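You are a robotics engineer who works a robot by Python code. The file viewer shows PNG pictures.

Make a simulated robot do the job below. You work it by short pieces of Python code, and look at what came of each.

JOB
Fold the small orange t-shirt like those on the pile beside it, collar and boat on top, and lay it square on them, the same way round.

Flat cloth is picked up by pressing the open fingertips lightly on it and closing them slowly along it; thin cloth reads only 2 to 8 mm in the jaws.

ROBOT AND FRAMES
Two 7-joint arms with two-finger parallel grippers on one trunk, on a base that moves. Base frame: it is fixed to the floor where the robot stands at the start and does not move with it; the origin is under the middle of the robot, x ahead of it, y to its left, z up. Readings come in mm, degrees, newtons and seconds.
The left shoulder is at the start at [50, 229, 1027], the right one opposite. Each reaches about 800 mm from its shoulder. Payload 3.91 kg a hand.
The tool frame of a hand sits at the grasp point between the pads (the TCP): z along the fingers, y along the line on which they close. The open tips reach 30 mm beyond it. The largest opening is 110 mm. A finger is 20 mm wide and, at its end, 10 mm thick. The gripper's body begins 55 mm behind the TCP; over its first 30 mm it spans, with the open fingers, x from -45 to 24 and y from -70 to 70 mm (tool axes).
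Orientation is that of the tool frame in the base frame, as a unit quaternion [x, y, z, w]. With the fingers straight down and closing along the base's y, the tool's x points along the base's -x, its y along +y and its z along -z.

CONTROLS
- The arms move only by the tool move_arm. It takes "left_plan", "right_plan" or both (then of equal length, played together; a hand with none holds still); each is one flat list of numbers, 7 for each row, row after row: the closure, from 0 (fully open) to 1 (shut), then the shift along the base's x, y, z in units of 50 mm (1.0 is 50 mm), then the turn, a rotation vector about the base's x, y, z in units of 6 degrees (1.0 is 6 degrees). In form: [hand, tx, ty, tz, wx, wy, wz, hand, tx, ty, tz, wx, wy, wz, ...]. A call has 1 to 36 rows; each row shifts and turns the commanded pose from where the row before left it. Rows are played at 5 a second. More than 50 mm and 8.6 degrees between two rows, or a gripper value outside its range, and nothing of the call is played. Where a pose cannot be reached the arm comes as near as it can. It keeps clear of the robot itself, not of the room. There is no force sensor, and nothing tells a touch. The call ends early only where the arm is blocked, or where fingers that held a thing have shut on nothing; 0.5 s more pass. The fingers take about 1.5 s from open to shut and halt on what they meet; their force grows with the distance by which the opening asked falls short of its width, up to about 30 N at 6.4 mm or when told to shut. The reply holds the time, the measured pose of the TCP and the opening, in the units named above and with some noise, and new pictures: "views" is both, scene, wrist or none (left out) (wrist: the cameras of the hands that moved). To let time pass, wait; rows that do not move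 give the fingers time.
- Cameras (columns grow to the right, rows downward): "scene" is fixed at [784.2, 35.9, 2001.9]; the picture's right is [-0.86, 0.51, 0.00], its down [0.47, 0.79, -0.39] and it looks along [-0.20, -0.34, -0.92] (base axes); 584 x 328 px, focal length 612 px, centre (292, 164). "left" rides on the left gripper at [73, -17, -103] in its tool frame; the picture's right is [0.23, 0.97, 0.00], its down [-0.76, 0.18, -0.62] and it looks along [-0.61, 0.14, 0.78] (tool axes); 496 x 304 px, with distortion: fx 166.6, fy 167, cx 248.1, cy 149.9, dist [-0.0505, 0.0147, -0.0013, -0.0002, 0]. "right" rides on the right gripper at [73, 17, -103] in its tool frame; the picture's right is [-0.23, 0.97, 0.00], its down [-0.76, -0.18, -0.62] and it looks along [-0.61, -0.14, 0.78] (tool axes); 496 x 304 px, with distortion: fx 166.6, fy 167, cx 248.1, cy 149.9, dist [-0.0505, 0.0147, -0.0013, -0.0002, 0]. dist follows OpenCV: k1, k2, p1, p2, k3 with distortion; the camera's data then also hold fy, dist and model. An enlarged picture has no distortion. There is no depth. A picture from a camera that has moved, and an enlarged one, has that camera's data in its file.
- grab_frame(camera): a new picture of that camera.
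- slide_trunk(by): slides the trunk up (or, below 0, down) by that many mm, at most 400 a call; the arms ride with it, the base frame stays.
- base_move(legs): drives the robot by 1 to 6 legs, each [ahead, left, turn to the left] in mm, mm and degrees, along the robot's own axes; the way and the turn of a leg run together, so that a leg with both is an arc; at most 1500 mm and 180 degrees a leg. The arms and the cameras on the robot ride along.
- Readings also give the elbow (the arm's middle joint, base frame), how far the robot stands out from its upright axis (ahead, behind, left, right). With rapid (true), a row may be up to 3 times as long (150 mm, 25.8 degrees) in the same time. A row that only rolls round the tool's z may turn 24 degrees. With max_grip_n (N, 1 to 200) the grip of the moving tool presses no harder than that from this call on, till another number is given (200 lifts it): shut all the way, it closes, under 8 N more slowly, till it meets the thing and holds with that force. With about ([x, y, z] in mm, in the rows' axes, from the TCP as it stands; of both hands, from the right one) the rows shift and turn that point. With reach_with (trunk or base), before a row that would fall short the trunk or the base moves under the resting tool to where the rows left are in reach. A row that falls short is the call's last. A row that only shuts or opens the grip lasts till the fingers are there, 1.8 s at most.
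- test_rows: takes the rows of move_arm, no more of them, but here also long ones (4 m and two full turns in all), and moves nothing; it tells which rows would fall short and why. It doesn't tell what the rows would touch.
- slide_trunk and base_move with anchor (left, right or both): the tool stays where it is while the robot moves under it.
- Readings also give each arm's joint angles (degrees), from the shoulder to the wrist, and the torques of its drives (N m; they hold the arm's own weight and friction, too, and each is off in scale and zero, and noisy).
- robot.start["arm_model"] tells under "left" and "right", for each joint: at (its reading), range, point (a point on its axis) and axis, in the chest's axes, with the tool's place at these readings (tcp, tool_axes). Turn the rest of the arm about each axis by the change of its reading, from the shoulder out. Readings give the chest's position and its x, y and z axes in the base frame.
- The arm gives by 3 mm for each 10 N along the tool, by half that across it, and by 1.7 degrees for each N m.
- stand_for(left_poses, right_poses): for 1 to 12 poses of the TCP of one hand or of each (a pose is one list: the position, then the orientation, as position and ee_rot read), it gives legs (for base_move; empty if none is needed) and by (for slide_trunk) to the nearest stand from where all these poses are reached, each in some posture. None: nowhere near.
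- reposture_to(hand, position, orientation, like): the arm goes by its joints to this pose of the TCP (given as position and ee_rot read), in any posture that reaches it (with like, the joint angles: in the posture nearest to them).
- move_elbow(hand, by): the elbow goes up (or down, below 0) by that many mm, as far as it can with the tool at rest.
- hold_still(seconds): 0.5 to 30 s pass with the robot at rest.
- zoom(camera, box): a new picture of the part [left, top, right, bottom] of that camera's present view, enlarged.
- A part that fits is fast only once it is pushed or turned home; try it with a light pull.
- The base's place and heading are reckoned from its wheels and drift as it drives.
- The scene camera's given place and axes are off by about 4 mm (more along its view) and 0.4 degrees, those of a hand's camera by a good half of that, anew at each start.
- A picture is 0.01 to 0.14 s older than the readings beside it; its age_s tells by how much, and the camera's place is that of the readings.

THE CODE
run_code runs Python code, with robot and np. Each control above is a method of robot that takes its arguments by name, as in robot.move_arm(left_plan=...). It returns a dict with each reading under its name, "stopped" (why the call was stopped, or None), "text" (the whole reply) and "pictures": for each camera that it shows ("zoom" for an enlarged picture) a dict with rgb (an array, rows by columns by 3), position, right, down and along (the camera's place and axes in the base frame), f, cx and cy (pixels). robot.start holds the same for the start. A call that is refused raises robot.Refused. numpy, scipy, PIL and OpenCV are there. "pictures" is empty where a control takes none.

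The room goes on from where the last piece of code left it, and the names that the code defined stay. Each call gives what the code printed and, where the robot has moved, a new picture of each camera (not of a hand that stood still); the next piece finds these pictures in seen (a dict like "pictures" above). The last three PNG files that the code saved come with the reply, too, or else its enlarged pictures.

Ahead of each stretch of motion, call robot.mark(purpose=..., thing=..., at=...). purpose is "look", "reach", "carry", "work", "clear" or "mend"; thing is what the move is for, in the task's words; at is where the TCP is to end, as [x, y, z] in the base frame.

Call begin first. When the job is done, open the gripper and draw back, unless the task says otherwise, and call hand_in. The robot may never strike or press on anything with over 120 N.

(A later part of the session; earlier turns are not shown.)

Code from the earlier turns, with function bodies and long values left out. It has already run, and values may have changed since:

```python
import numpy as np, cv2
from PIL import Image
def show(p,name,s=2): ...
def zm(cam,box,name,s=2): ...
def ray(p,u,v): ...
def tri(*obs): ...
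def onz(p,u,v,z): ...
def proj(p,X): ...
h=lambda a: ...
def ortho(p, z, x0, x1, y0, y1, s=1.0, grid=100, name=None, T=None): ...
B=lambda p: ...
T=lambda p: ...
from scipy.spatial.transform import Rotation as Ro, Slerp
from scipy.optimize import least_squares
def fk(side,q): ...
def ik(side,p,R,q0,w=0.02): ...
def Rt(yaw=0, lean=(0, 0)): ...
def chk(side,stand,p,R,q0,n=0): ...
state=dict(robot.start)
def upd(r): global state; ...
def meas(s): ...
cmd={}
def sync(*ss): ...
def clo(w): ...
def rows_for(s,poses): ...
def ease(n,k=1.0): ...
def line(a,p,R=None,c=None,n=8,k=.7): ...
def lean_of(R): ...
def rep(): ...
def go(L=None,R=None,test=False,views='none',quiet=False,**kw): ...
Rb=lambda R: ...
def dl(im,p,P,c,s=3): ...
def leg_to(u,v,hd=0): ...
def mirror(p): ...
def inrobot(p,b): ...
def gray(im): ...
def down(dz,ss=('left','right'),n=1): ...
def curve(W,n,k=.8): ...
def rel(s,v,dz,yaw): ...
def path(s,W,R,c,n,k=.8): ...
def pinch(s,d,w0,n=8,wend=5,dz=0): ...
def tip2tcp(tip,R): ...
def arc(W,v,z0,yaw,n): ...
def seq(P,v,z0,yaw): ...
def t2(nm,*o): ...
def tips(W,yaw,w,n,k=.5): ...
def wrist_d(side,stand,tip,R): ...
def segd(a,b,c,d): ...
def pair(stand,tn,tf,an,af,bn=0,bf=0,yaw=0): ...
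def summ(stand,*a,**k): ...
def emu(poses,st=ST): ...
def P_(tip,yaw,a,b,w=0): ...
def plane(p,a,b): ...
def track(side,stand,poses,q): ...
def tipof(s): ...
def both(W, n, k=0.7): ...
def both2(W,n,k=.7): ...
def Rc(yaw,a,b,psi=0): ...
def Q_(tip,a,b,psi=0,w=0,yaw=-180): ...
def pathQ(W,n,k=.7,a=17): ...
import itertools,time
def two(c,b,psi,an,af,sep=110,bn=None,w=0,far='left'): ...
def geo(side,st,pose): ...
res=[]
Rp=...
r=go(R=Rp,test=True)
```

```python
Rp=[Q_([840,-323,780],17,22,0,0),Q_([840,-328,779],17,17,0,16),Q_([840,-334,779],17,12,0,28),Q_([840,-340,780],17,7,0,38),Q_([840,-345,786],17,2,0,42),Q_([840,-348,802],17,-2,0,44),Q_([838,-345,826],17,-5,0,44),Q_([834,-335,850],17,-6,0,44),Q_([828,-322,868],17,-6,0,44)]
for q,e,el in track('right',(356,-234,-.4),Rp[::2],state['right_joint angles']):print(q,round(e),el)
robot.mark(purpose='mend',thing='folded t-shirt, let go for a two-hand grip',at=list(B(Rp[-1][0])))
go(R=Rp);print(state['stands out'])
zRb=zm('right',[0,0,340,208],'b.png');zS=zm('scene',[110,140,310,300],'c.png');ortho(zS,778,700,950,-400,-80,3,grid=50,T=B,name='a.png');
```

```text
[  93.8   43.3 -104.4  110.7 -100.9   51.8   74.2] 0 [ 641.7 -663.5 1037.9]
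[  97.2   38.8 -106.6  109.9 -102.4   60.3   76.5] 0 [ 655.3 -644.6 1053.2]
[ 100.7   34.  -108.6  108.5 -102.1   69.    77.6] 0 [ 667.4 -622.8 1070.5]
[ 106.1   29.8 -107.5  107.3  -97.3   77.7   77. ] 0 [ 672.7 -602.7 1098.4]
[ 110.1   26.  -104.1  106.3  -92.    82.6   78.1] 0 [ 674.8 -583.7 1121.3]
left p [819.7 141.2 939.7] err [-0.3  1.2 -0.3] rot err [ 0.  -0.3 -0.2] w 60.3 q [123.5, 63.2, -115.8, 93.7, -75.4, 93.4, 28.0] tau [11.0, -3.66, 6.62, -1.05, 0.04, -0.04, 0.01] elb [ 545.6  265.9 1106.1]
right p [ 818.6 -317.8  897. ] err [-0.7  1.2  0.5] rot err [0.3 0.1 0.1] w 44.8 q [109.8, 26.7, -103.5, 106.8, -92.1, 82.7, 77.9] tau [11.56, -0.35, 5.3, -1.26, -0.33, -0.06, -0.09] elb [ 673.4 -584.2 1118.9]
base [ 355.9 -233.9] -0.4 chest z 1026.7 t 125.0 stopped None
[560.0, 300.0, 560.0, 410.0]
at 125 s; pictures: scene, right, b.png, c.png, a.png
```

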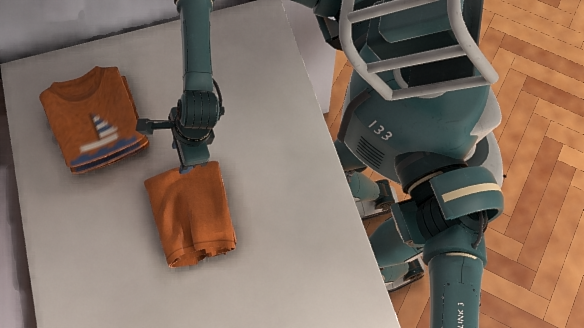

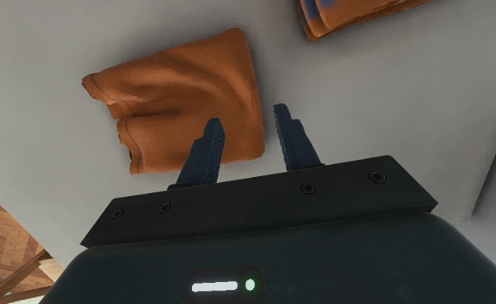

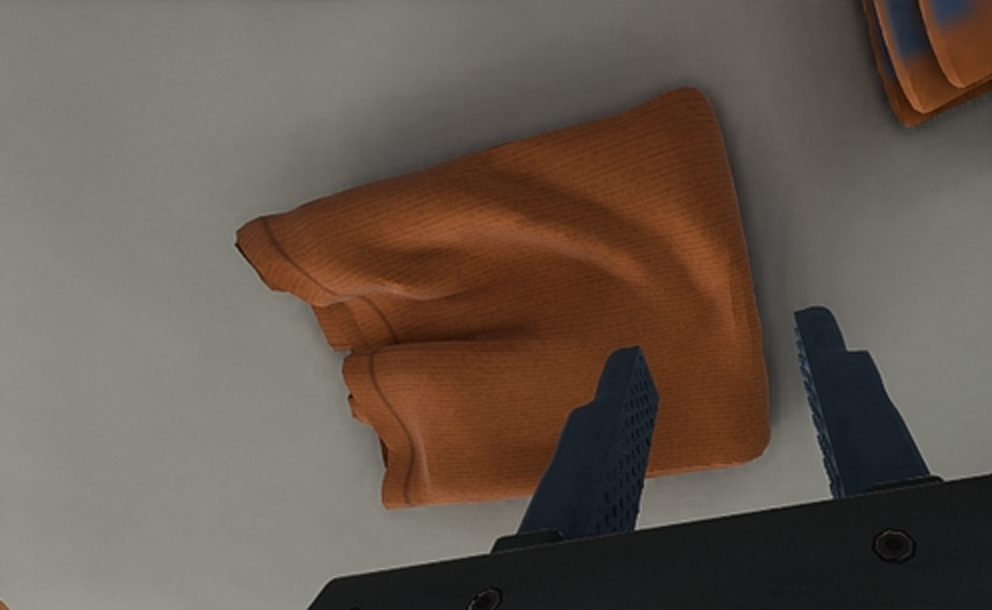

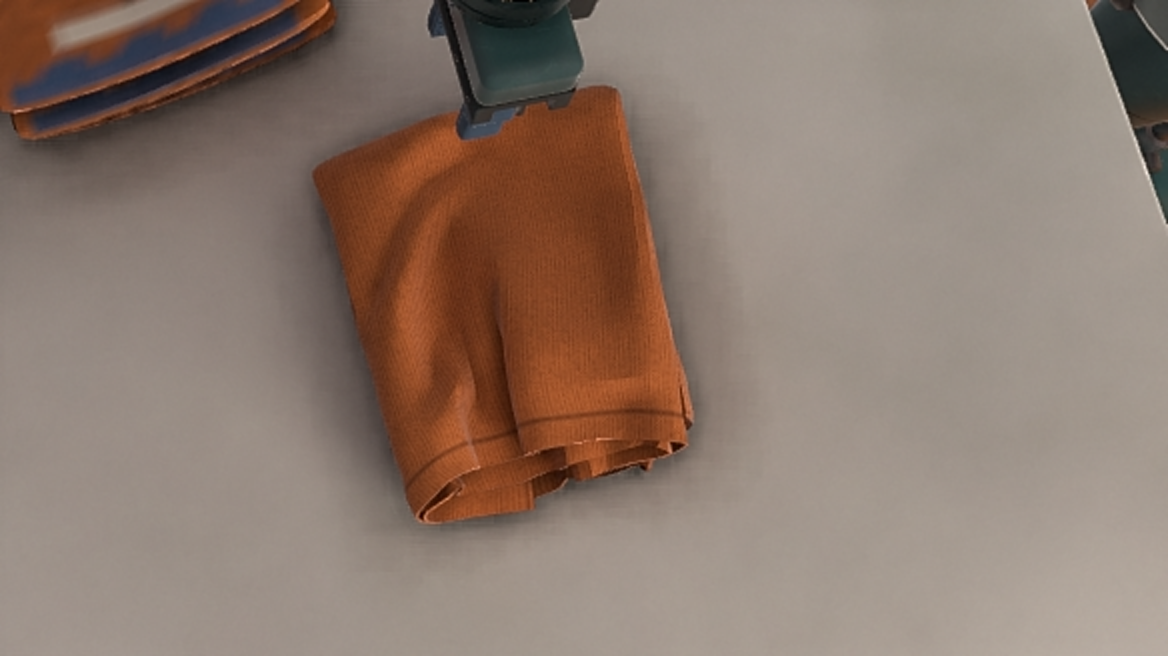

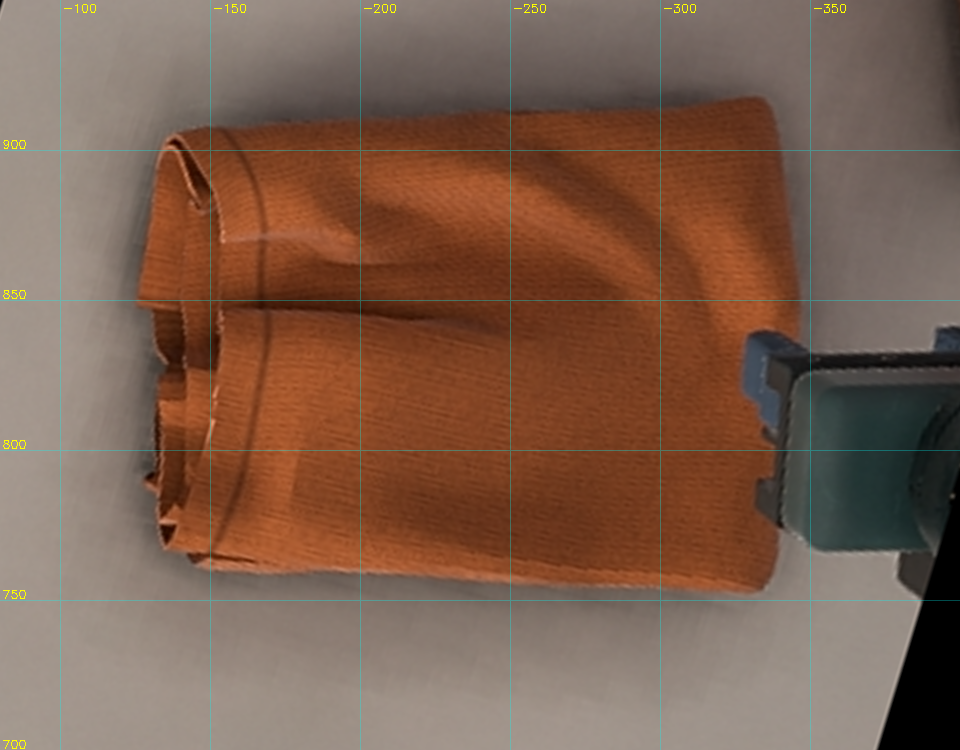

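```python
def dense(keys,m=4):
    out=[keys[0]]
    for a,b in zip(keys,keys[1:]): out+=line(a,b[0],b[1],b[2],m,0)
    return out
def raise_elbow(side,q,dz):
    p,R,P=fk(side,q);z=P[3][2]+dz
    def f(x):
        a,b,Q=fk(side,x);return np.r_[a-p,200*Ro.from_matrix(b@R.T).as_rotvec(),Q[3][2]-z]
    return least_squares(f,q).x
def ride(pose,s0,s1):
    Rh=Ro.from_euler('z',s1[2]-s0[2],degrees=True).as_matrix()
    return [Rh@(pose[0]-[s0[0],s0[1],0])+[s1[0],s1[1],0],Rh@pose[1],pose[2]]
S0_=(356,-234,-.4)
def sim(S1_,dz,an,af,bS,bM,bE,hang=([945,-190,1045],-15,20),verbose=True):
    qr=raise_elbow('right',np.array(state['right_joint angles']),dz);ql=np.array(state['left_joint angles'])
    pre=two([838,-328,815],10,0,an,af,108);g=two([838,-326,770],10,0,an,af,108);up=two([860,-300,930],0,5,an,af,108);hg=two(hang[0],hang[1],hang[2],an,af,108)
    midR=Q_([800,-325,850],24,2,0,40,yaw=-90)
    r1=track('right',S0_,dense([cmd['right'],midR,pre[0],g[0],up[0],hg[0]],3),qr);l1=track('left',S0_,dense([cmd['left'],pre[1],g[1],up[1],hg[1]],3),ql)
    K=[two([1010,-612,1028],bS,8.5,an,af,108),two([997,-535,955],bM,8.5,an,af,108),two([984,-430,845],bE,8.5,an,af,108)]
    r2=track('right',S1_,dense([ride(hg[0],S0_,S1_)]+[k[0] for k in K],3),r1[-1][0]);l2=track('left',S1_,dense([ride(hg[1],S0_,S1_)]+[k[1] for k in K],3),l1[-1][0])
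    for nm,t in(('r1',r1),('l1',l1),('r2',r2),('l2',l2)):
        Q=np.array([x[0] for x in t]);print(nm,'err',[round(x[1]) for x in t],'elb v',round(min(x[2][1] for x in t)),'qmin',Q.min(0),'qmax',Q.max(0))
t=time.time()
for S1_ in((360,-340,-25),(360,-370,-20)):
    print(S1_);sim(S1_,60,31,18,-42,-30,-15)
print(time.time()-t)
```

```text
(360, -340, -25)
r1 err [0, 0, 0, 0, 0, 0, 0, 0, 0, 0, 0, 0, 0, 0, 0, 0] elb v -595 qmin [ 121.3    2.9 -139.1   80.  -132.3   44.1 -133.7] qmax [ 141.1   27.8 -114.2  131.6  -73.1   71.3   77.4]
l1 err [0, 0, 0, 0, 0, 0, 0, 0, 0, 0, 0, 0, 0] elb v -103 qmin [  99.   -14.6 -115.9   50.6  -88.1   74.7   27.6] qmax [123.3  62.9 -99.2 100.8 -75.3  93.6  72.8]
r2 err [0, 0, 0, 0, 0, 0, 0, 0, 0, 0] elb v -659 qmin [ 113.7  -16.3 -125.8   63.7  -88.9   53.5 -157.6] qmax [ 136.7    2.9 -114.2   80.   -73.    71.3 -129.7]
l2 err [0, 0, 0, 0, 0, 0, 0, 0, 0, 0] elb v -256 qmin [ 104.7    8.4 -111.5   35.3  -88.    57.3   62.8] qmax [117.5  33.1 -94.9  73.6 -75.3  82.5  77.3]
(360, -370, -20)
r1 err [0, 0, 0, 0, 0, 0, 0, 0, 0, 0, 0, 0, 0, 0, 0, 0] elb v -595 qmin [ 121.3    2.9 -139.1   80.  -132.3   44.1 -133.7] qmax [ 141.1   27.8 -114.2  131.6  -73.1   71.3   77.4]
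l1 err [0, 0, 0, 0, 0, 0, 0, 0, 0, 0, 0, 0, 0] elb v -103 qmin [  99.   -14.6 -115.9   50.6  -88.1   74.7   27.6] qmax [123.3  62.9 -99.2 100.8 -75.3  93.6  72.8]
r2 err [0, 0, 0, 0, 0, 0, 0, 0, 0, 0] elb v -675 qmin [ 114.9  -14.8 -127.2   69.3  -89.1   55.1 -152.2] qmax [ 136.7    2.9 -114.2   80.   -73.    71.3 -124.2]
l2 err [0, 0, 0, 0, 0, 0, 0, 0, 0, 0] elb v -271 qmin [ 103.6    4.3 -110.2   32.   -86.6   58.2   62.8] qmax [117.5  29.7 -93.1  71.  -73.7  82.5  72.9]
1.9686250686645508
at 125 s; pictures: none, as the robot has not moved
```

```python
import io,contextlib
for S1_,dz,an,af in(((360,-315,-27),70,31,18),((360,-300,-30),70,31,18),((360,-300,-28),70,32,21),((360,-280,-31),70,32,21),((360,-325,-26),85,30,19)):
    f=io.StringIO()
    with contextlib.redirect_stdout(f): sim(S1_,dz,an,af,-45,-30,-12)
    print(S1_,dz,an,af);print('\n'.join(l for l in f.getvalue().splitlines() if l[1]=='2' or (l[:2]=='r1' and dz==85)))
```

```text
(360, -315, -27) 70 31 18
r2 err [0, 0, 0, 0, 0, 0, 0, 0, 0, 0] elb v -636 qmin [ 113.4  -14.  -128.3   62.4  -89.6   50.  -159.5] qmax [ 137.6    2.5 -115.6   80.   -71.7   70.2 -133.4]
l2 err [0, 0, 0, 0, 0, 0, 0, 0, 0, 0] elb v -241 qmin [ 104.9    9.4 -112.4   36.3  -87.4   53.9   62.8] qmax [117.5  30.  -94.9  70.1 -75.3  82.5  78. ]
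(360, -300, -30) 70 31 18
r2 err [0, 0, 0, 0, 0, 0, 0, 0, 0, 0] elb v -627 qmin [ 112.3  -15.6 -127.3   58.   -89.    49.5 -163.1] qmax [ 137.6    2.5 -115.6   80.   -71.7   70.2 -134. ]
l2 err [0, 0, 0, 0, 0, 0, 0, 0, 0, 0] elb v -233 qmin [ 105.6   10.8 -113.1   38.6  -88.2   53.5   62.8] qmax [117.5  32.5 -96.   71.7 -75.3  82.5  80.2]
(360, -300, -28) 70 32 21
r2 err [0, 0, 0, 0, 0, 0, 0, 0, 0, 0] elb v -624 qmin [ 113.5  -12.9 -128.6   62.6  -90.2   48.1 -160.3] qmax [ 138.2    2.8 -116.    81.2  -72.2   69.  -133.2]
l2 err [0, 0, 0, 0, 0, 0, 0, 0, 0, 0] elb v -236 qmin [ 105.3    8.8 -113.3   37.4  -91.3   52.2   66.1] qmax [117.9  29.4 -96.1  71.7 -78.2  80.6  82.8]
(360, -280, -31) 70 32 21
r2 err [0, 0, 0, 0, 0, 0, 0, 0, 0, 0] elb v -610 qmin [ 112.3  -13.9 -127.7   57.9  -89.6   47.4 -164.6] qmax [ 138.2    2.8 -116.    81.2  -72.2   69.  -133.2]
l2 err [0, 0, 0, 0, 0, 0, 0, 0, 0, 0] elb v -232 qmin [ 105.7   10.1 -113.9   37.2  -91.8   52.2   66.1] qmax [117.9  30.9 -96.9  72.2 -78.2  80.6  84.8]
(360, -325, -26) 85 30 19
r1 err [0, 0, 0, 0, 0, 0, 0, 0, 0, 0, 0, 0, 0, 0, 0, 0] elb v -580 qmin [ 124.8    1.5 -142.8   78.8 -131.6   38.  -135.4] qmax [ 144.3   24.6 -117.   131.1  -69.2   70.1   76.2]
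r2 err [0, 0, 0, 0, 0, 0, 0, 0, 0, 0] elb v -637 qmin [ 114.4  -15.1 -129.9   62.2  -87.1   50.3 -159. ] qmax [ 138.4    1.5 -117.    78.8  -69.2   70.1 -133.6]
l2 err [0, 0, 0, 0, 0, 0, 0, 0, 0, 0] elb v -239 qmin [ 105.    10.2 -112.5   39.   -88.7   53.2   63.9] qmax [117.6  30.2 -95.   71.4 -76.2  81.8  78.6]
at 125 s; pictures: none, as the robot has not moved
```

```python
AN,AF=31,19
robot.mark(purpose='mend',thing='folded t-shirt, two-hand grip on the fold edge',at=list(B([775,-330,800])))
upd(robot.move_elbow(hand='right',by=70));rep()
n=26;t=ease(n,.3)
P=curve([tipof('right'),[800,-322,862],[786,-325,845],[784,-326,822]],n,.6)
Rp=[Q_(p,17+(AN-17)*x,-6+16*x,0,44-4*x,yaw=-180+180*x) for p,x in zip(P,t)]
pl=Q_([892,-324,818],AF,10,0,40,yaw=180)
Lp=path('left',[[870,-60,915],[892,-250,885],pl[0]],pl[1],pl[2],n,.8)
print(min(x[2][1] for x in track('right',S0_,Rp[::2],state['right_joint angles'])))
r=go(L=Lp,R=Rp,test=True)
if 'every row' in r['text']:
    go(L=Lp,R=Rp);print(state['stands out'])
    R9=robot.grab_frame(camera='right')['pictures']['right'];L9=robot.grab_frame(camera='left')['pictures']['left']
    a=ortho(R9,775,700,950,-400,-200,3,grid=50,T=B);b=ortho(L9,772,700,950,-400,-200,3,grid=50,T=B)
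    Image.fromarray(np.hstack([b,a])).save('c.png')
```

```text
left p [819.6 141.2 939.5] err [-0.4  1.2 -0.5] rot err [ 0.  -0.2 -0.2] w 60.3 q [123.5, 63.2, -115.8, 93.8, -75.4, 93.4, 28.0] tau [11.37, -4.17, 6.73, -1.3, 0.07, 0.05, 0.01] elb [ 545.6  265.9 1106.1]
right p [ 819.  -317.7  896.1] err [-0.2  1.3 -0.4] rot err [-0.  0.  0.] w 44.8 q [125.5, 20.2, -122.2, 106.6, -80.4, 66.8, 77.0] tau [11.69, -0.17, 4.5, -2.39, -0.22, -0.08, -0.1] elb [ 651.6 -553.4 1190.9]
base [ 355.9 -233.9] -0.4 chest z 1026.7 t 126.1 stopped None
-597.2275850292439
every row is in reach
left p [ 881.8 -328.3  846.3] err [-0.4  0.6  0.4] rot err [-0.1  0.1 -0.1] w 39.2 q [105.5, -13.8, -114.7, 61.4, -84.0, 76.7, 72.1] tau [14.31, 3.05, 5.05, -2.48, -0.27, 0.12, 0.0] elb [ 696.6  -95.6 1097.9]
right p [ 768.1 -329.4  847.2] err [-0.5  1.1 -0.1] rot err [0.  0.1 0.1] w 38.9 q [122.7, 32.0, -128.4, 131.8, -119.3, 53.6, -67.6] tau [9.63, -1.06, 4.37, -0.67, -0.48, -0.03, 0.04] elb [ 638.5 -613.2 1162.9]
base [ 355.9 -233.9] -0.4 chest z 1026.9 t 132.0 stopped None
[580.0, 300.0, 300.0, 450.0]
at 132 s; pictures: scene, right, left, c.png
```

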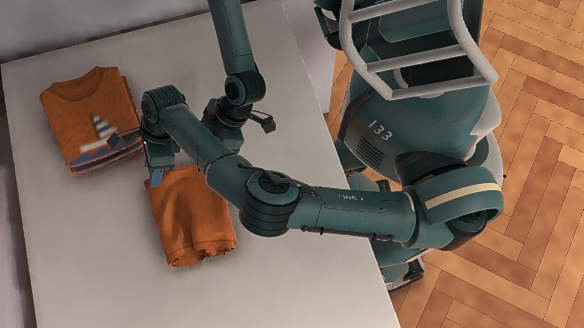

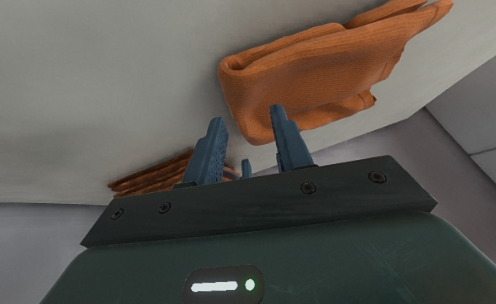

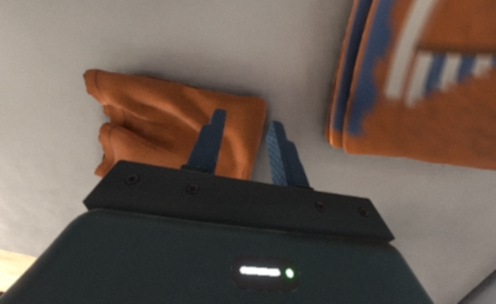

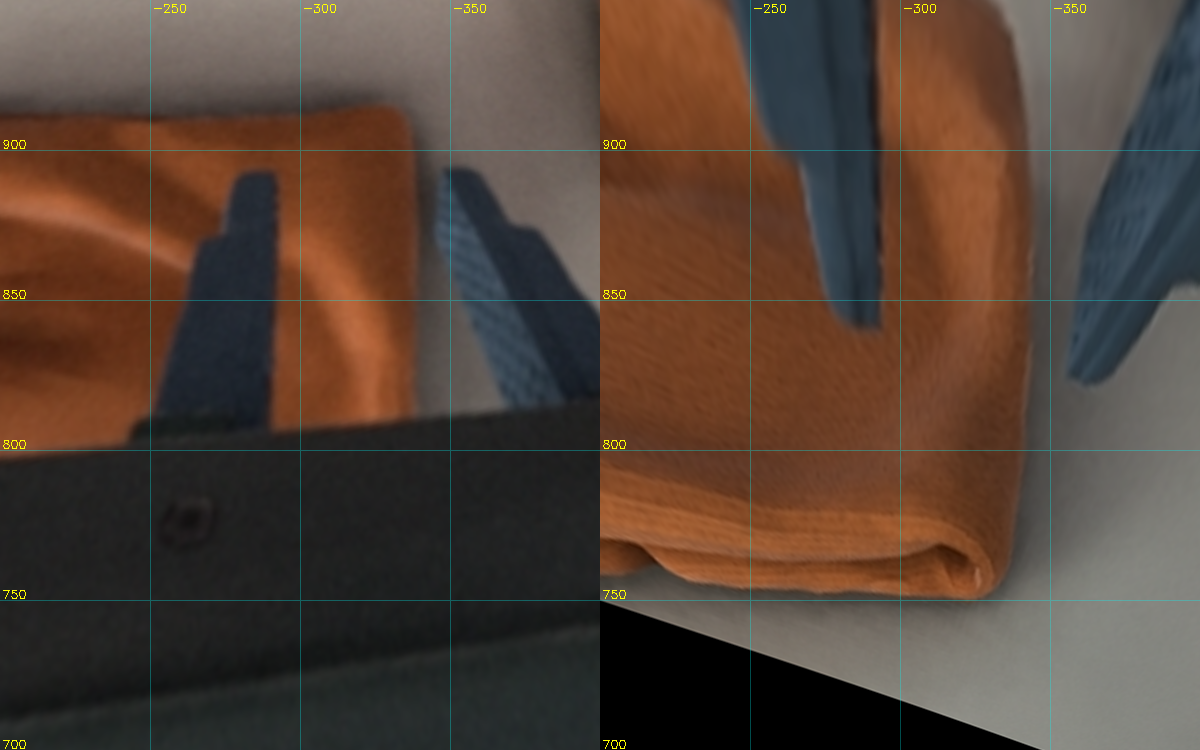

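```python
pl=Q_([893,-321,765.7],AF,10,0,44,yaw=180);pr=Q_([785,-322,771.2],AN,10,0,44,yaw=0)
Lp=line(cmd['left'],*pl,n=6);Rp=line(cmd['right'],*pr,n=6)
r=go(L=Lp,R=Rp,test=True)
if 'every row' in r['text']:
    go(L=Lp,R=Rp);print(state['stands out'])
    zm('left',[130,40,370,190],'a.png');zm('right',[130,40,370,190],'b.png');
```

```text
every row is in reach
left p [ 883.2 -324.5  794.4] err [-0.1  1.5  0.8] rot err [ 0.1 -0.  -0.2] w 42.5 q [100.1, -14.5, -118.3, 60.8, -87.4, 72.4, 74.2] tau [13.37, 2.57, 4.19, -1.38, -0.04, 0.1, 0.04] elb [ 700.3  -99.  1070.9]
right p [ 768.8 -325.2  797.4] err [-0.8  1.3  0.9] rot err [-0.1  0.   0.1] w 41.9 q [110.9, 31.4, -127.5, 129.7, -130.7, 57.0, -63.8] tau [9.68, -0.54, 3.64, 0.26, -0.31, -0.07, -0.01] elb [ 662.3 -610.4 1114.1]
base [ 355.9 -233.9] -0.4 chest z 1028.0 t 133.5 stopped None
[590.0, 300.0, 300.0, 450.0]
at 134 s; pictures: scene, right, left, a.png, b.png
```

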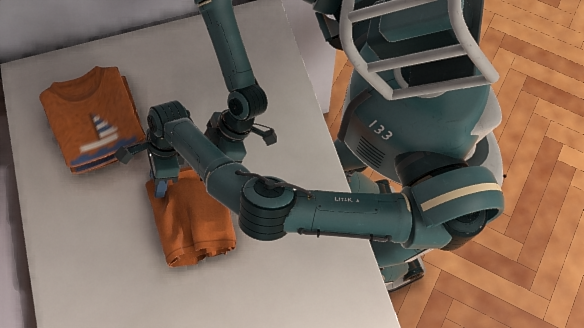

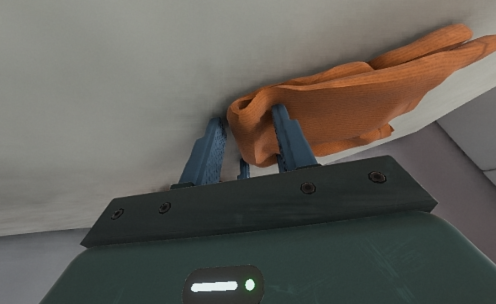

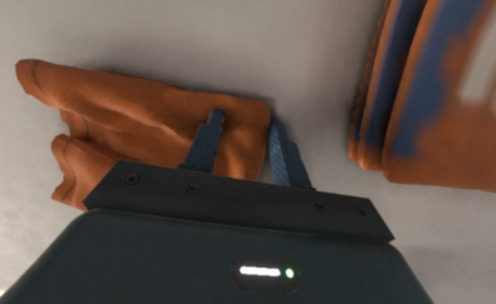

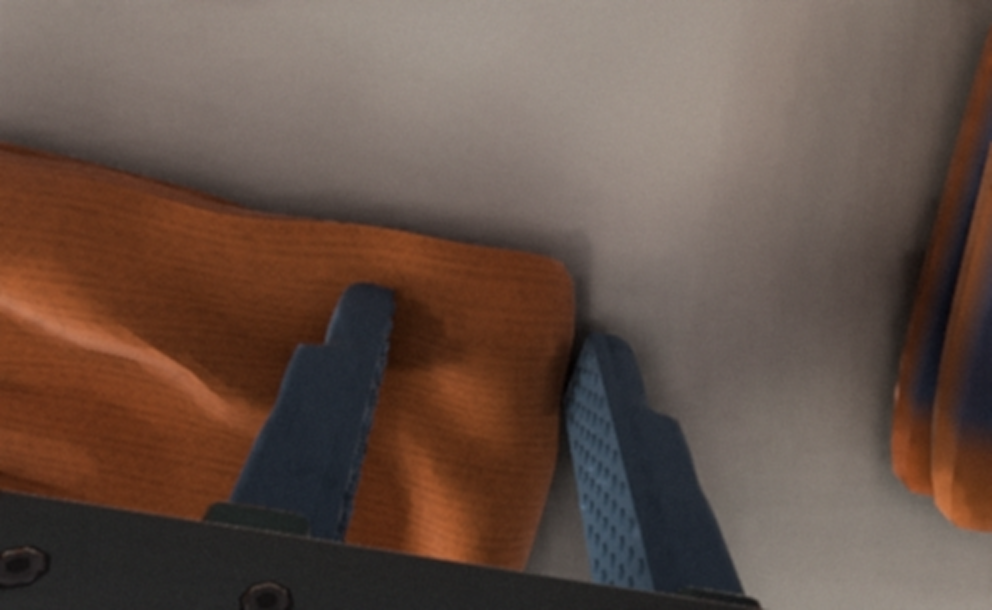

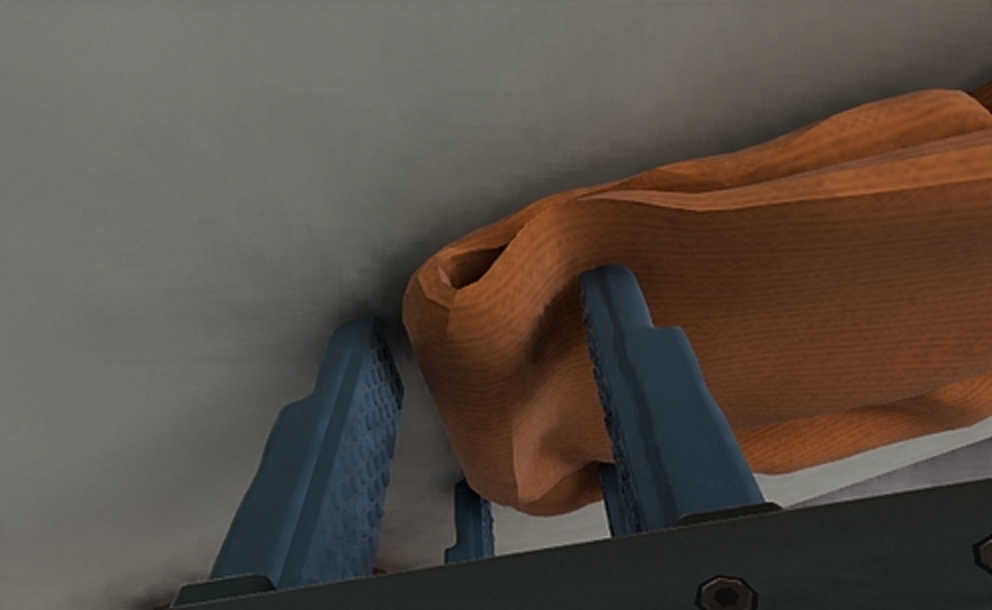

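```python
y=np.array([0,np.cos(np.radians(10)),np.sin(np.radians(10))])
Il=np.array([893,-321,765.7])+21.2*y-[0,0,1.2];Ir=np.array([785,-322,771.2])+21*y-[0,0,1.2];Lp=[];Rp=[]
for i,w in enumerate((36,30,24,18,12,6,0)):
    d=np.array([0,-min(i+1,5)*1.0,0])
    Lp.append(Q_(Il+d-max(w,9)/2*y,AF,10,0,w,yaw=180));Rp.append(Q_(Ir+d-max(w,9)/2*y,AN,10,0,w,yaw=0))
go(L=Lp,R=Rp,max_grip_n=22)
zm('left',[130,40,370,190],'a.png');zm('right',[130,40,370,190],'b.png');zS=zm('scene',[110,140,310,300],'c.png')
```

```text
left p [ 882.9 -314.3  797.1] err [-0.4  0.1  1.8] rot err [-0.1 -0.2  0. ] w 8.3 q [101.1, -12.4, -118.4, 63.8, -87.8, 72.0, 75.2] tau [13.0, 2.91, 3.8, -1.79, -0.13, 0.2, 0.02] elb [ 702.9  -88.  1076. ]
right p [ 768.5 -314.4  799.8] err [-1.   0.8  1.6] rot err [-0.1 -0.3 -0.1] w 8.1 q [110.5, 29.3, -126.2, 129.1, -130.1, 58.2, -62.6] tau [8.99, -1.05, 3.73, 0.3, -0.14, -0.22, -0.04] elb [ 668.  -599.7 1114. ]
base [ 355.9 -233.8] -0.4 chest z 1027.9 t 135.9 stopped None
at 136 s; pictures: scene, right, left, a.png, b.png, c.png
```

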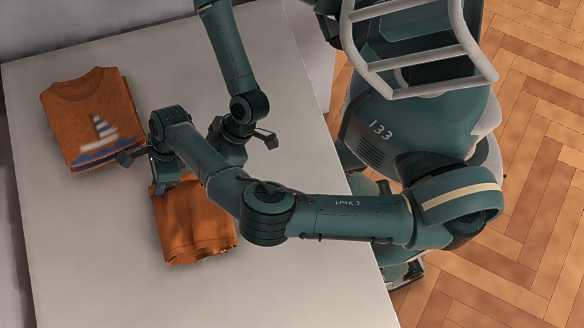

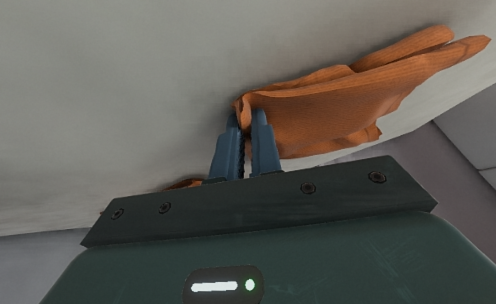

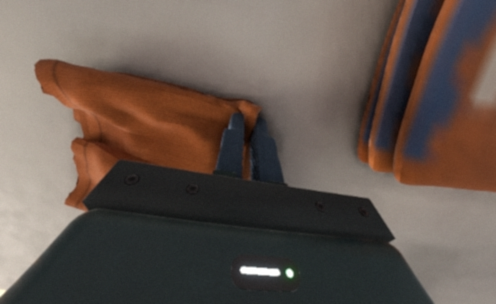

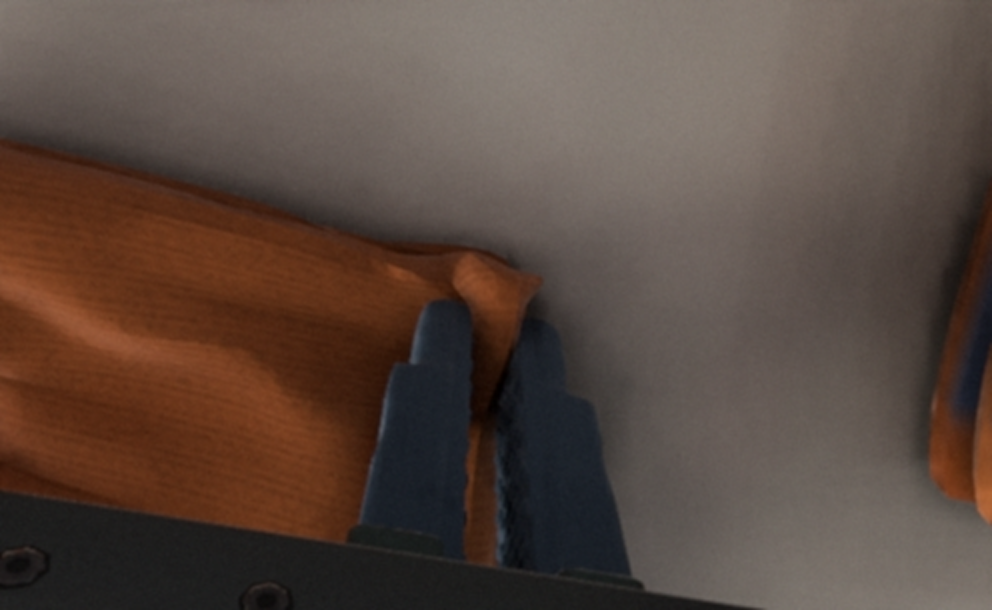

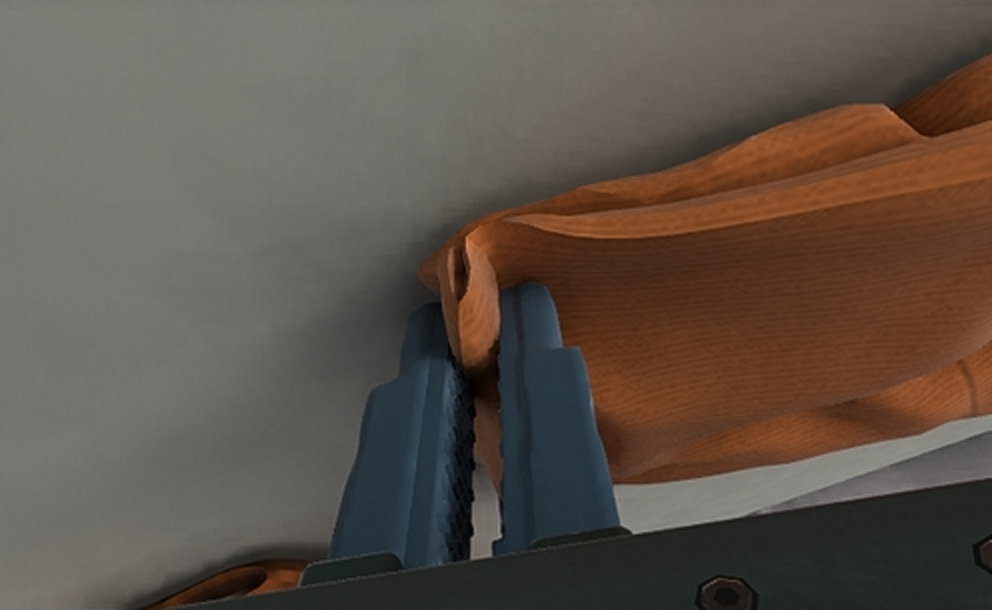

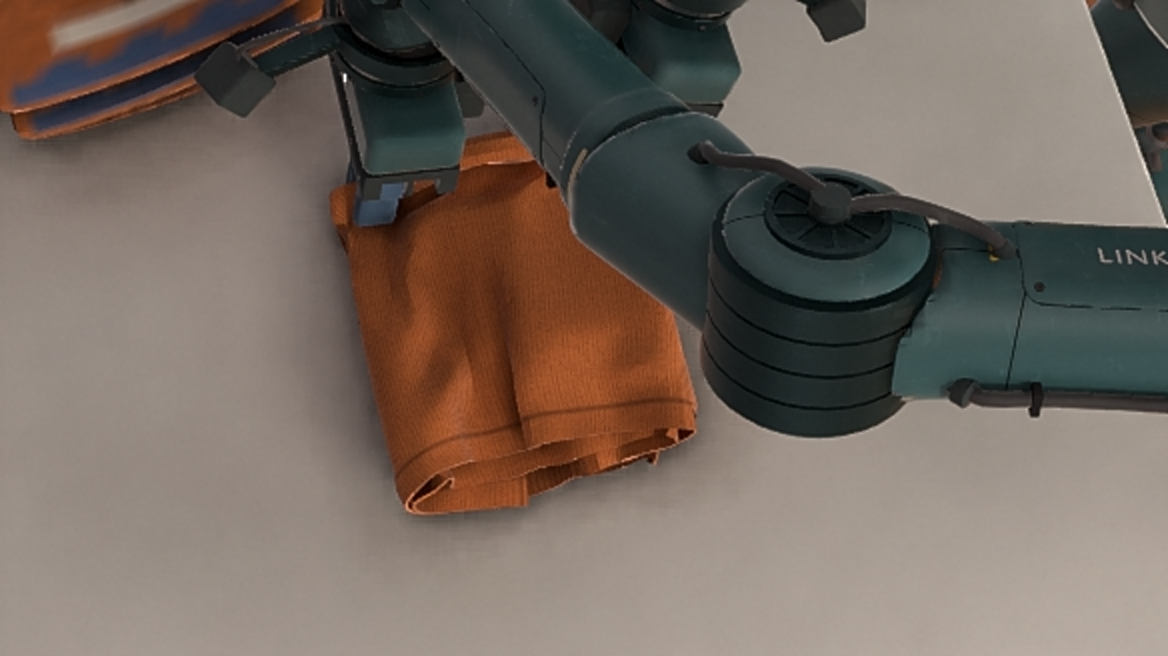

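```python
tl=tipof('left');tr=tipof('right');c0=(tl+tr)/2;print(tl,tr)
def pairP(c,b,psi,sep=109,w=0,an=None,af=None):
    d=np.array([np.cos(np.radians(psi)),np.sin(np.radians(psi)),0])*sep/2+[0,0,-2.3];c=np.array(c,float)
    return Q_(c+d,AF if af is None else af,b,psi,w,yaw=180),Q_(c-d,AN if an is None else an,b,psi,w,yaw=0)
def path2(W,n,k=.7):
    o=[pairP(p[:3],p[3],p[4]) for p in curve(W,n,k)];return [x[0] for x in o],[x[1] for x in o]
Lp,Rp=path2([list(c0)+[10,0],[841,-308,850,5,0],[850,-290,950,0,2],[890,-250,1015,-5,10],[945,-200,1042,-10,20]],20)
print(min(x[2][1] for x in track('right',S0_,Rp[::2],state['right_joint angles'])))
r=go(L=Lp,R=Rp,test=True)
if 'every row' in r['text']:
    robot.mark(purpose='carry',thing='folded t-shirt, onto the pile',at=list(B([975,-420,870])))
    go(L=Lp,R=Rp);print(state['stands out'])
    zm('left',[100,0,400,184],'a.png');zm('right',[80,0,420,208],'b.png');zS=zm('scene',[20,130,220,300],'c.png')
```

```text
[ 893.  -309.6  767.4] [ 785.  -310.8  772.9]
-600.038039931379
every row is in reach
left p [ 985.  -178.2 1066.8] err [-0.3  1.9 -0.8] rot err [ 0.2 -0.2 -0. ] w 7.4 q [118.5, 5.5, -103.7, 46.2, -74.2, 84.3, 61.7] tau [15.93, 2.25, 4.34, -2.31, -0.26, -0.29, 0.09] elb [ 684.     6.3 1171. ]
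right p [ 877.  -218.8 1068.8] err [-0.8  0.9 -0.8] rot err [-0.  -0.2 -0. ] w 7.6 q [129.8, 9.9, -104.7, 83.3, -80.5, 75.5, -131.2] tau [12.49, 1.74, 4.55, -3.22, -0.53, -0.26, -0.09] elb [ 644.9 -496.2 1221.1]
base [ 355.9 -233.8] -0.4 chest z 1026.8 t 140.4 stopped None
[670.0, 300.0, 310.0, 330.0]
at 141 s; pictures: scene, right, left, a.png, b.png, c.png
```

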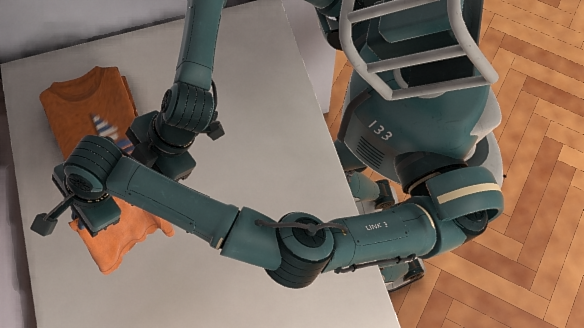

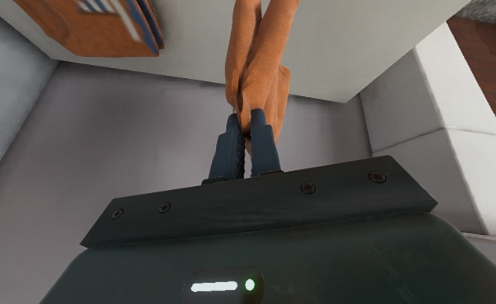

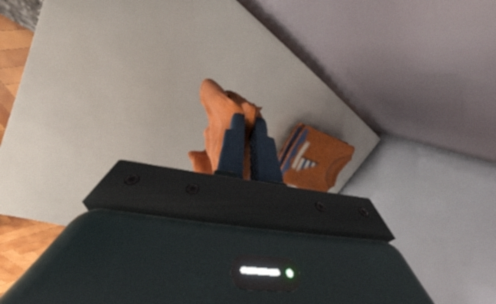

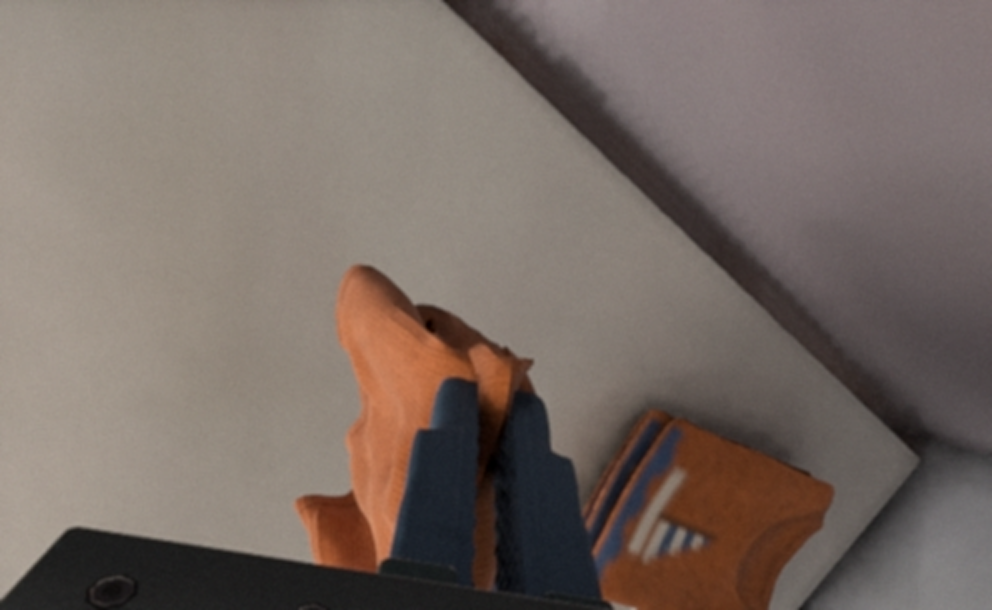

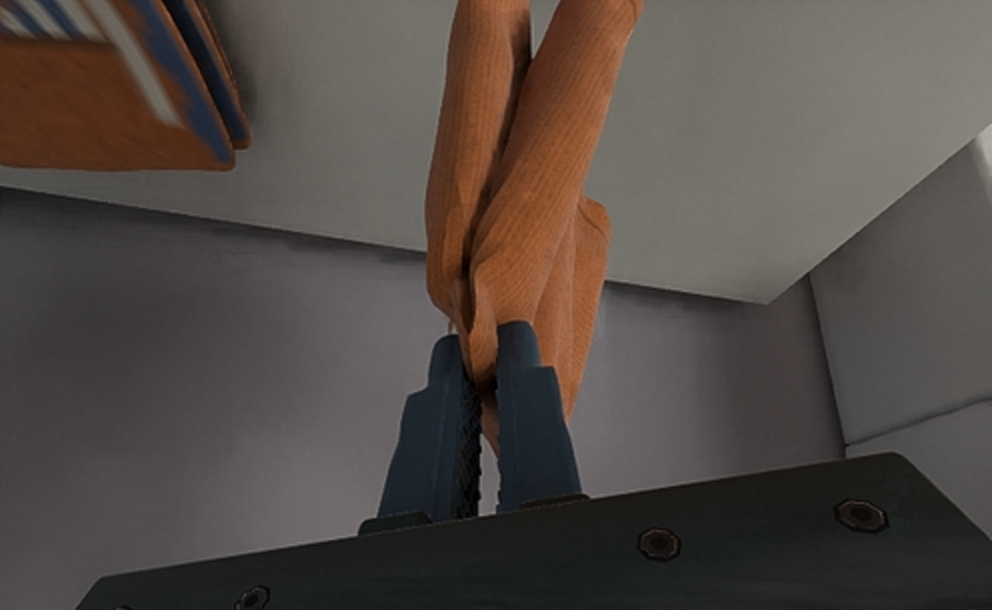

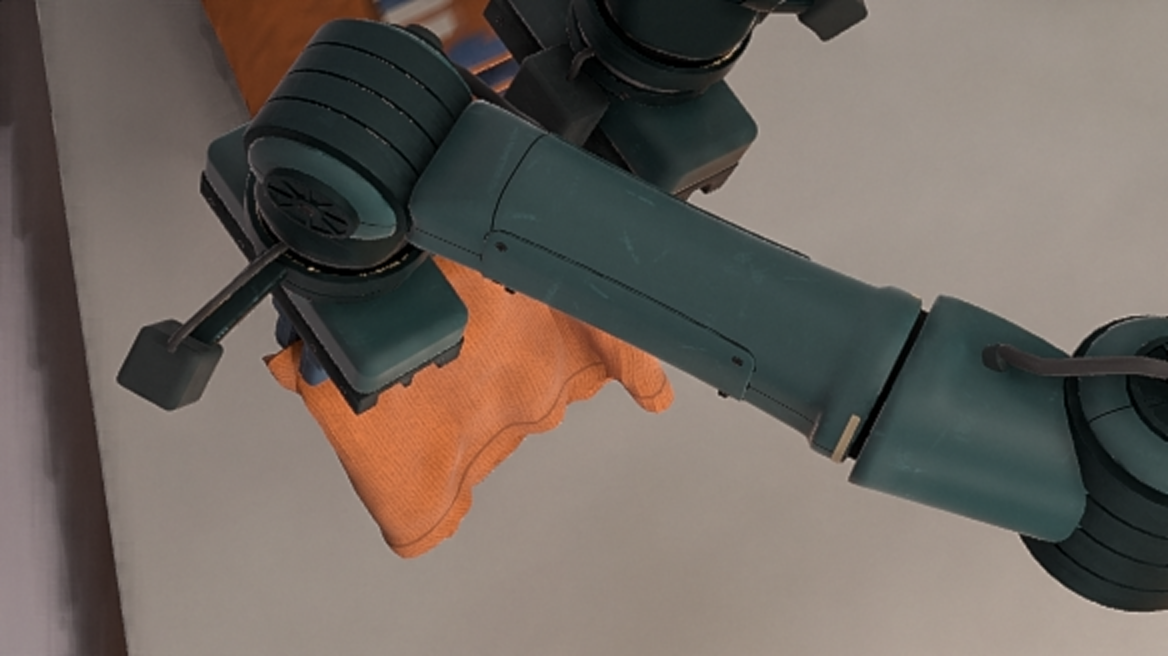

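```python
Rz=Ro.from_euler('z',-20,degrees=True).as_matrix()
for nm,(a,b),z in(('top far',(266,358),1045),('hem far',(392,548),852),('hem far2',(415,556),852),('mid1',(470,500),852),('mid2',(530,435),852),('mid3',(568,405),852),('valley',(610,380),852),('near in',(645,410),852),('near out',(673,400),852)):
    print(nm,Rz@(T(onz(zS,h(a),h(b),z))-[945,-200,0]))
S1_=(360,-305,-27)
cl=ride(cmd['left'],S0_,S1_);cr=ride(cmd['right'],S0_,S1_);cc=(cl[0]+30*cl[1][:,2]+cr[0]+30*cr[1][:,2])/2;print(cc)
La,Ra_=path2([list(cc)+[-10,-6.6],[975,-570,1040,-30,3],[1012,-614,1030,-43,8.5]],9)
Lb,Rb2=path2([[1012,-614,1030,-43,8.5],[1008,-588,998,-40,8.5],[1000,-535,955,-32,8.5],[991,-475,900,-22,8.5],[984,-430,845,-14,8.5]],14)
go(L=emu(La+Lb,S1_),R=emu(Ra_+Rb2,S1_),test=True)
print(min(x[2][1] for x in track('right',S1_,(Ra_+Rb2)[::2],state['right_joint angles'])))
```

```text
top far [  71.1   -2.8 1045. ]
hem far [ 90.8  27.6 852. ]
hem far2 [ 83.8  37.8 852. ]
mid1 [ 47.7  29.8 852. ]
mid2 [  6.6  19.2 852. ]
mid3 [-16.9  17.3 852. ]
valley [-40.8  18.9 852. ]
near in [-46.5  42.9 852. ]
near out [-60.6  47.  852. ]
[ 901.9 -538.3 1042. ]
every row is in reach
-664.7860339071485
at 142 s; pictures: scene
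```

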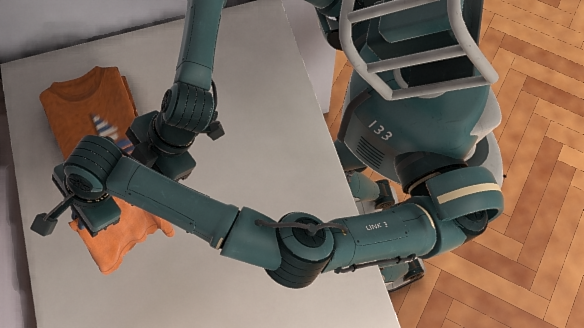

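```python
def pairP(c,b,psi,sep=110,w=0,an=28,af=17,sk=3.5):
    Rm=Ro.from_euler('z',psi,degrees=True).as_matrix()
    d=Rm@np.array([sep/2,0,0])+[0,0,-2.3];c=np.array(c,float)
    return d,c
def pairP(c,b,psi,slope=90,sep=110,w=0,an=28,af=17,sk=3.5):
    # slope: how steeply the packet hangs from the hands; sk moves the far grip down along it
    Rm=Ro.from_euler('z',psi,degrees=True).as_matrix();s=np.radians(slope)
    d=Rm@(np.array([sep/2,0,0])+sk*np.array([0,-np.cos(s),-np.sin(s)]))+[0,0,-2.3];c=np.array(c,float)
    return Q_(c+d,af,b,psi,w,yaw=180),Q_(c-d,an,b,psi,w,yaw=0)
def path2(W,n,k=.7):
    o=[pairP(p[:3],p[3],p[4],p[5]) for p in curve(W,n,k)];return [x[0] for x in o],[x[1] for x in o]
mid=pairP([985,-572,1044],-36,5)
pl=ride(mid[0],S1_,S0_);pr=ride(mid[1],S1_,S0_)
Lp=line(cmd['left'],*pl,n=8);Rp=line(cmd['right'],*pr,n=8)
La,Ra_=path2([[985,-572,1044,-36,5,90],[1012,-614,1030,-43,8.5,90]],5)
Lb,Rb2=path2([[1012,-614,1030,-43,8.5,90],[1008,-588,998,-40,8.5,80],[1000,-535,955,-32,8.5,55],[991,-475,900,-22,8.5,30],[984,-430,845,-14,8.5,5]],14)
go(L=Lp+[ride(p,S1_,S0_) for p in La+Lb],R=Rp+[ride(p,S1_,S0_) for p in Ra_+Rb2],test=True)
q=track('right',S0_,Rp[1::2],state['right_joint angles'])[-1][0]
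for q_,e,el in track('right',S1_,([mid[1]]+Ra_+Rb2)[::3],q):print(q_,round(e),el)
```

```text
every row is in reach
[ 125.5   -5.1 -113.1   59.1  -90.    76.9 -159.3] 0 [ 548.4 -606.3 1198.8]
[ 123.4   -4.6 -116.    57.4  -93.6   73.1 -163.3] 0 [ 553.1 -612.4 1188.9]
[ 121.8   -4.4 -117.6   57.1  -95.7   70.7 -164.2] 0 [ 556.7 -615.5 1181.5]
[ 120.1   -5.6 -117.    60.7  -95.2   70.2 -157.7] 0 [ 562.9 -611.3 1173.1]
[ 116.9   -8.  -114.5   63.3  -92.8   68.7 -149.8] 0 [ 573.5 -602.4 1157.4]
[ 112.2  -10.3 -113.1   64.9  -92.    64.9 -142.3] 0 [ 585.5 -594.6 1133.6]
[ 108.1  -11.8 -113.2   65.4  -92.6   61.3 -137.7] 0 [ 593.5 -589.6 1112.8]
at 142 s; pictures: scene
```

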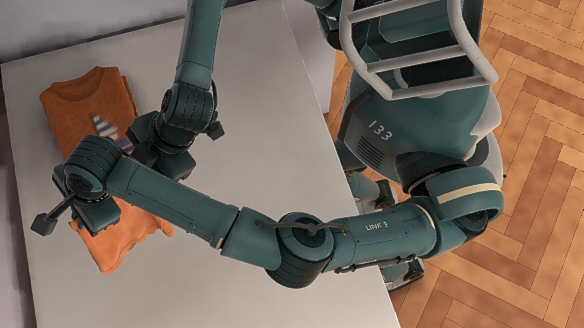

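```python
go(L=Lp,R=Rp)
lg=leg_to(359,-302,-27);print(lg)
r=upd(robot.base_move(legs=[lg]));sync();rep();print(state['stands out'],tipof('left'),tipof('right'))
zLc=zm('left',[60,0,400,208],'a.png');zRc=zm('right',[80,0,420,208],'b.png');zS=zm('scene',[0,0,200,180],'c.png')
```

```text
left p [1064.4 -152.8 1060.9] err [-0.6  1.5 -0.5] rot err [-0.1  0.   0. ] w 7.0 q [110.7, 10.9, -97.8, 39.3, -72.9, 63.9, 66.5] tau [17.95, 1.64, 4.64, -1.21, 0.06, -0.63, 0.03] elb [ 698.4   35.4 1133.1]
right p [ 966.8 -214.4 1071.2] err [-0.6  1.4 -0. ] rot err [-0.4 -0.1  0.2] w 7.4 q [125.3, -4.6, -112.5, 60.0, -90.9, 77.2, -159.2] tau [13.34, 3.26, 3.41, -3.53, -0.78, -0.29, -0.09] elb [ 659.8 -418.6 1199.1]
base [ 355.9 -233.8] -0.4 chest z 1026.8 t 143.9 stopped None
[19.356822059906857, -66.15173202680472, -26.599999999999998]
left p [1071.7 -317.7 1060.8] err [0. 0. 0.] rot err [0. 0. 0.] w 7.0 q [110.7, 10.9, -97.8, 39.2, -72.9, 64.0, 66.5] tau [17.6, 1.29, 4.78, -1.3, 0.05, -0.69, 0.01] elb [ 748.5  -63.6 1133.1]
right p [ 963.9 -359.8 1071.1] err [0. 0. 0.] rot err [0. 0. 0.] w 7.4 q [125.3, -4.6, -112.5, 60.0, -90.9, 77.2, -159.2] tau [13.58, 2.81, 3.35, -3.36, -0.8, -0.22, -0.05] elb [ 623.5 -501.7 1199. ]
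base [ 361.3 -255.2] -11.4 chest z 1027.0 t 148.2 stopped stopped in leg 1: the robot was blocked (the scanner: something stands in the base's way); the commanded pose is now the measured one
[740.0, 300.0, 340.0, 300.0] [1085.9 -330.4 1037.6] [ 982.7 -369.5 1049.7]
at 148 s; pictures: scene, right, left, a.png, b.png, c.png
```

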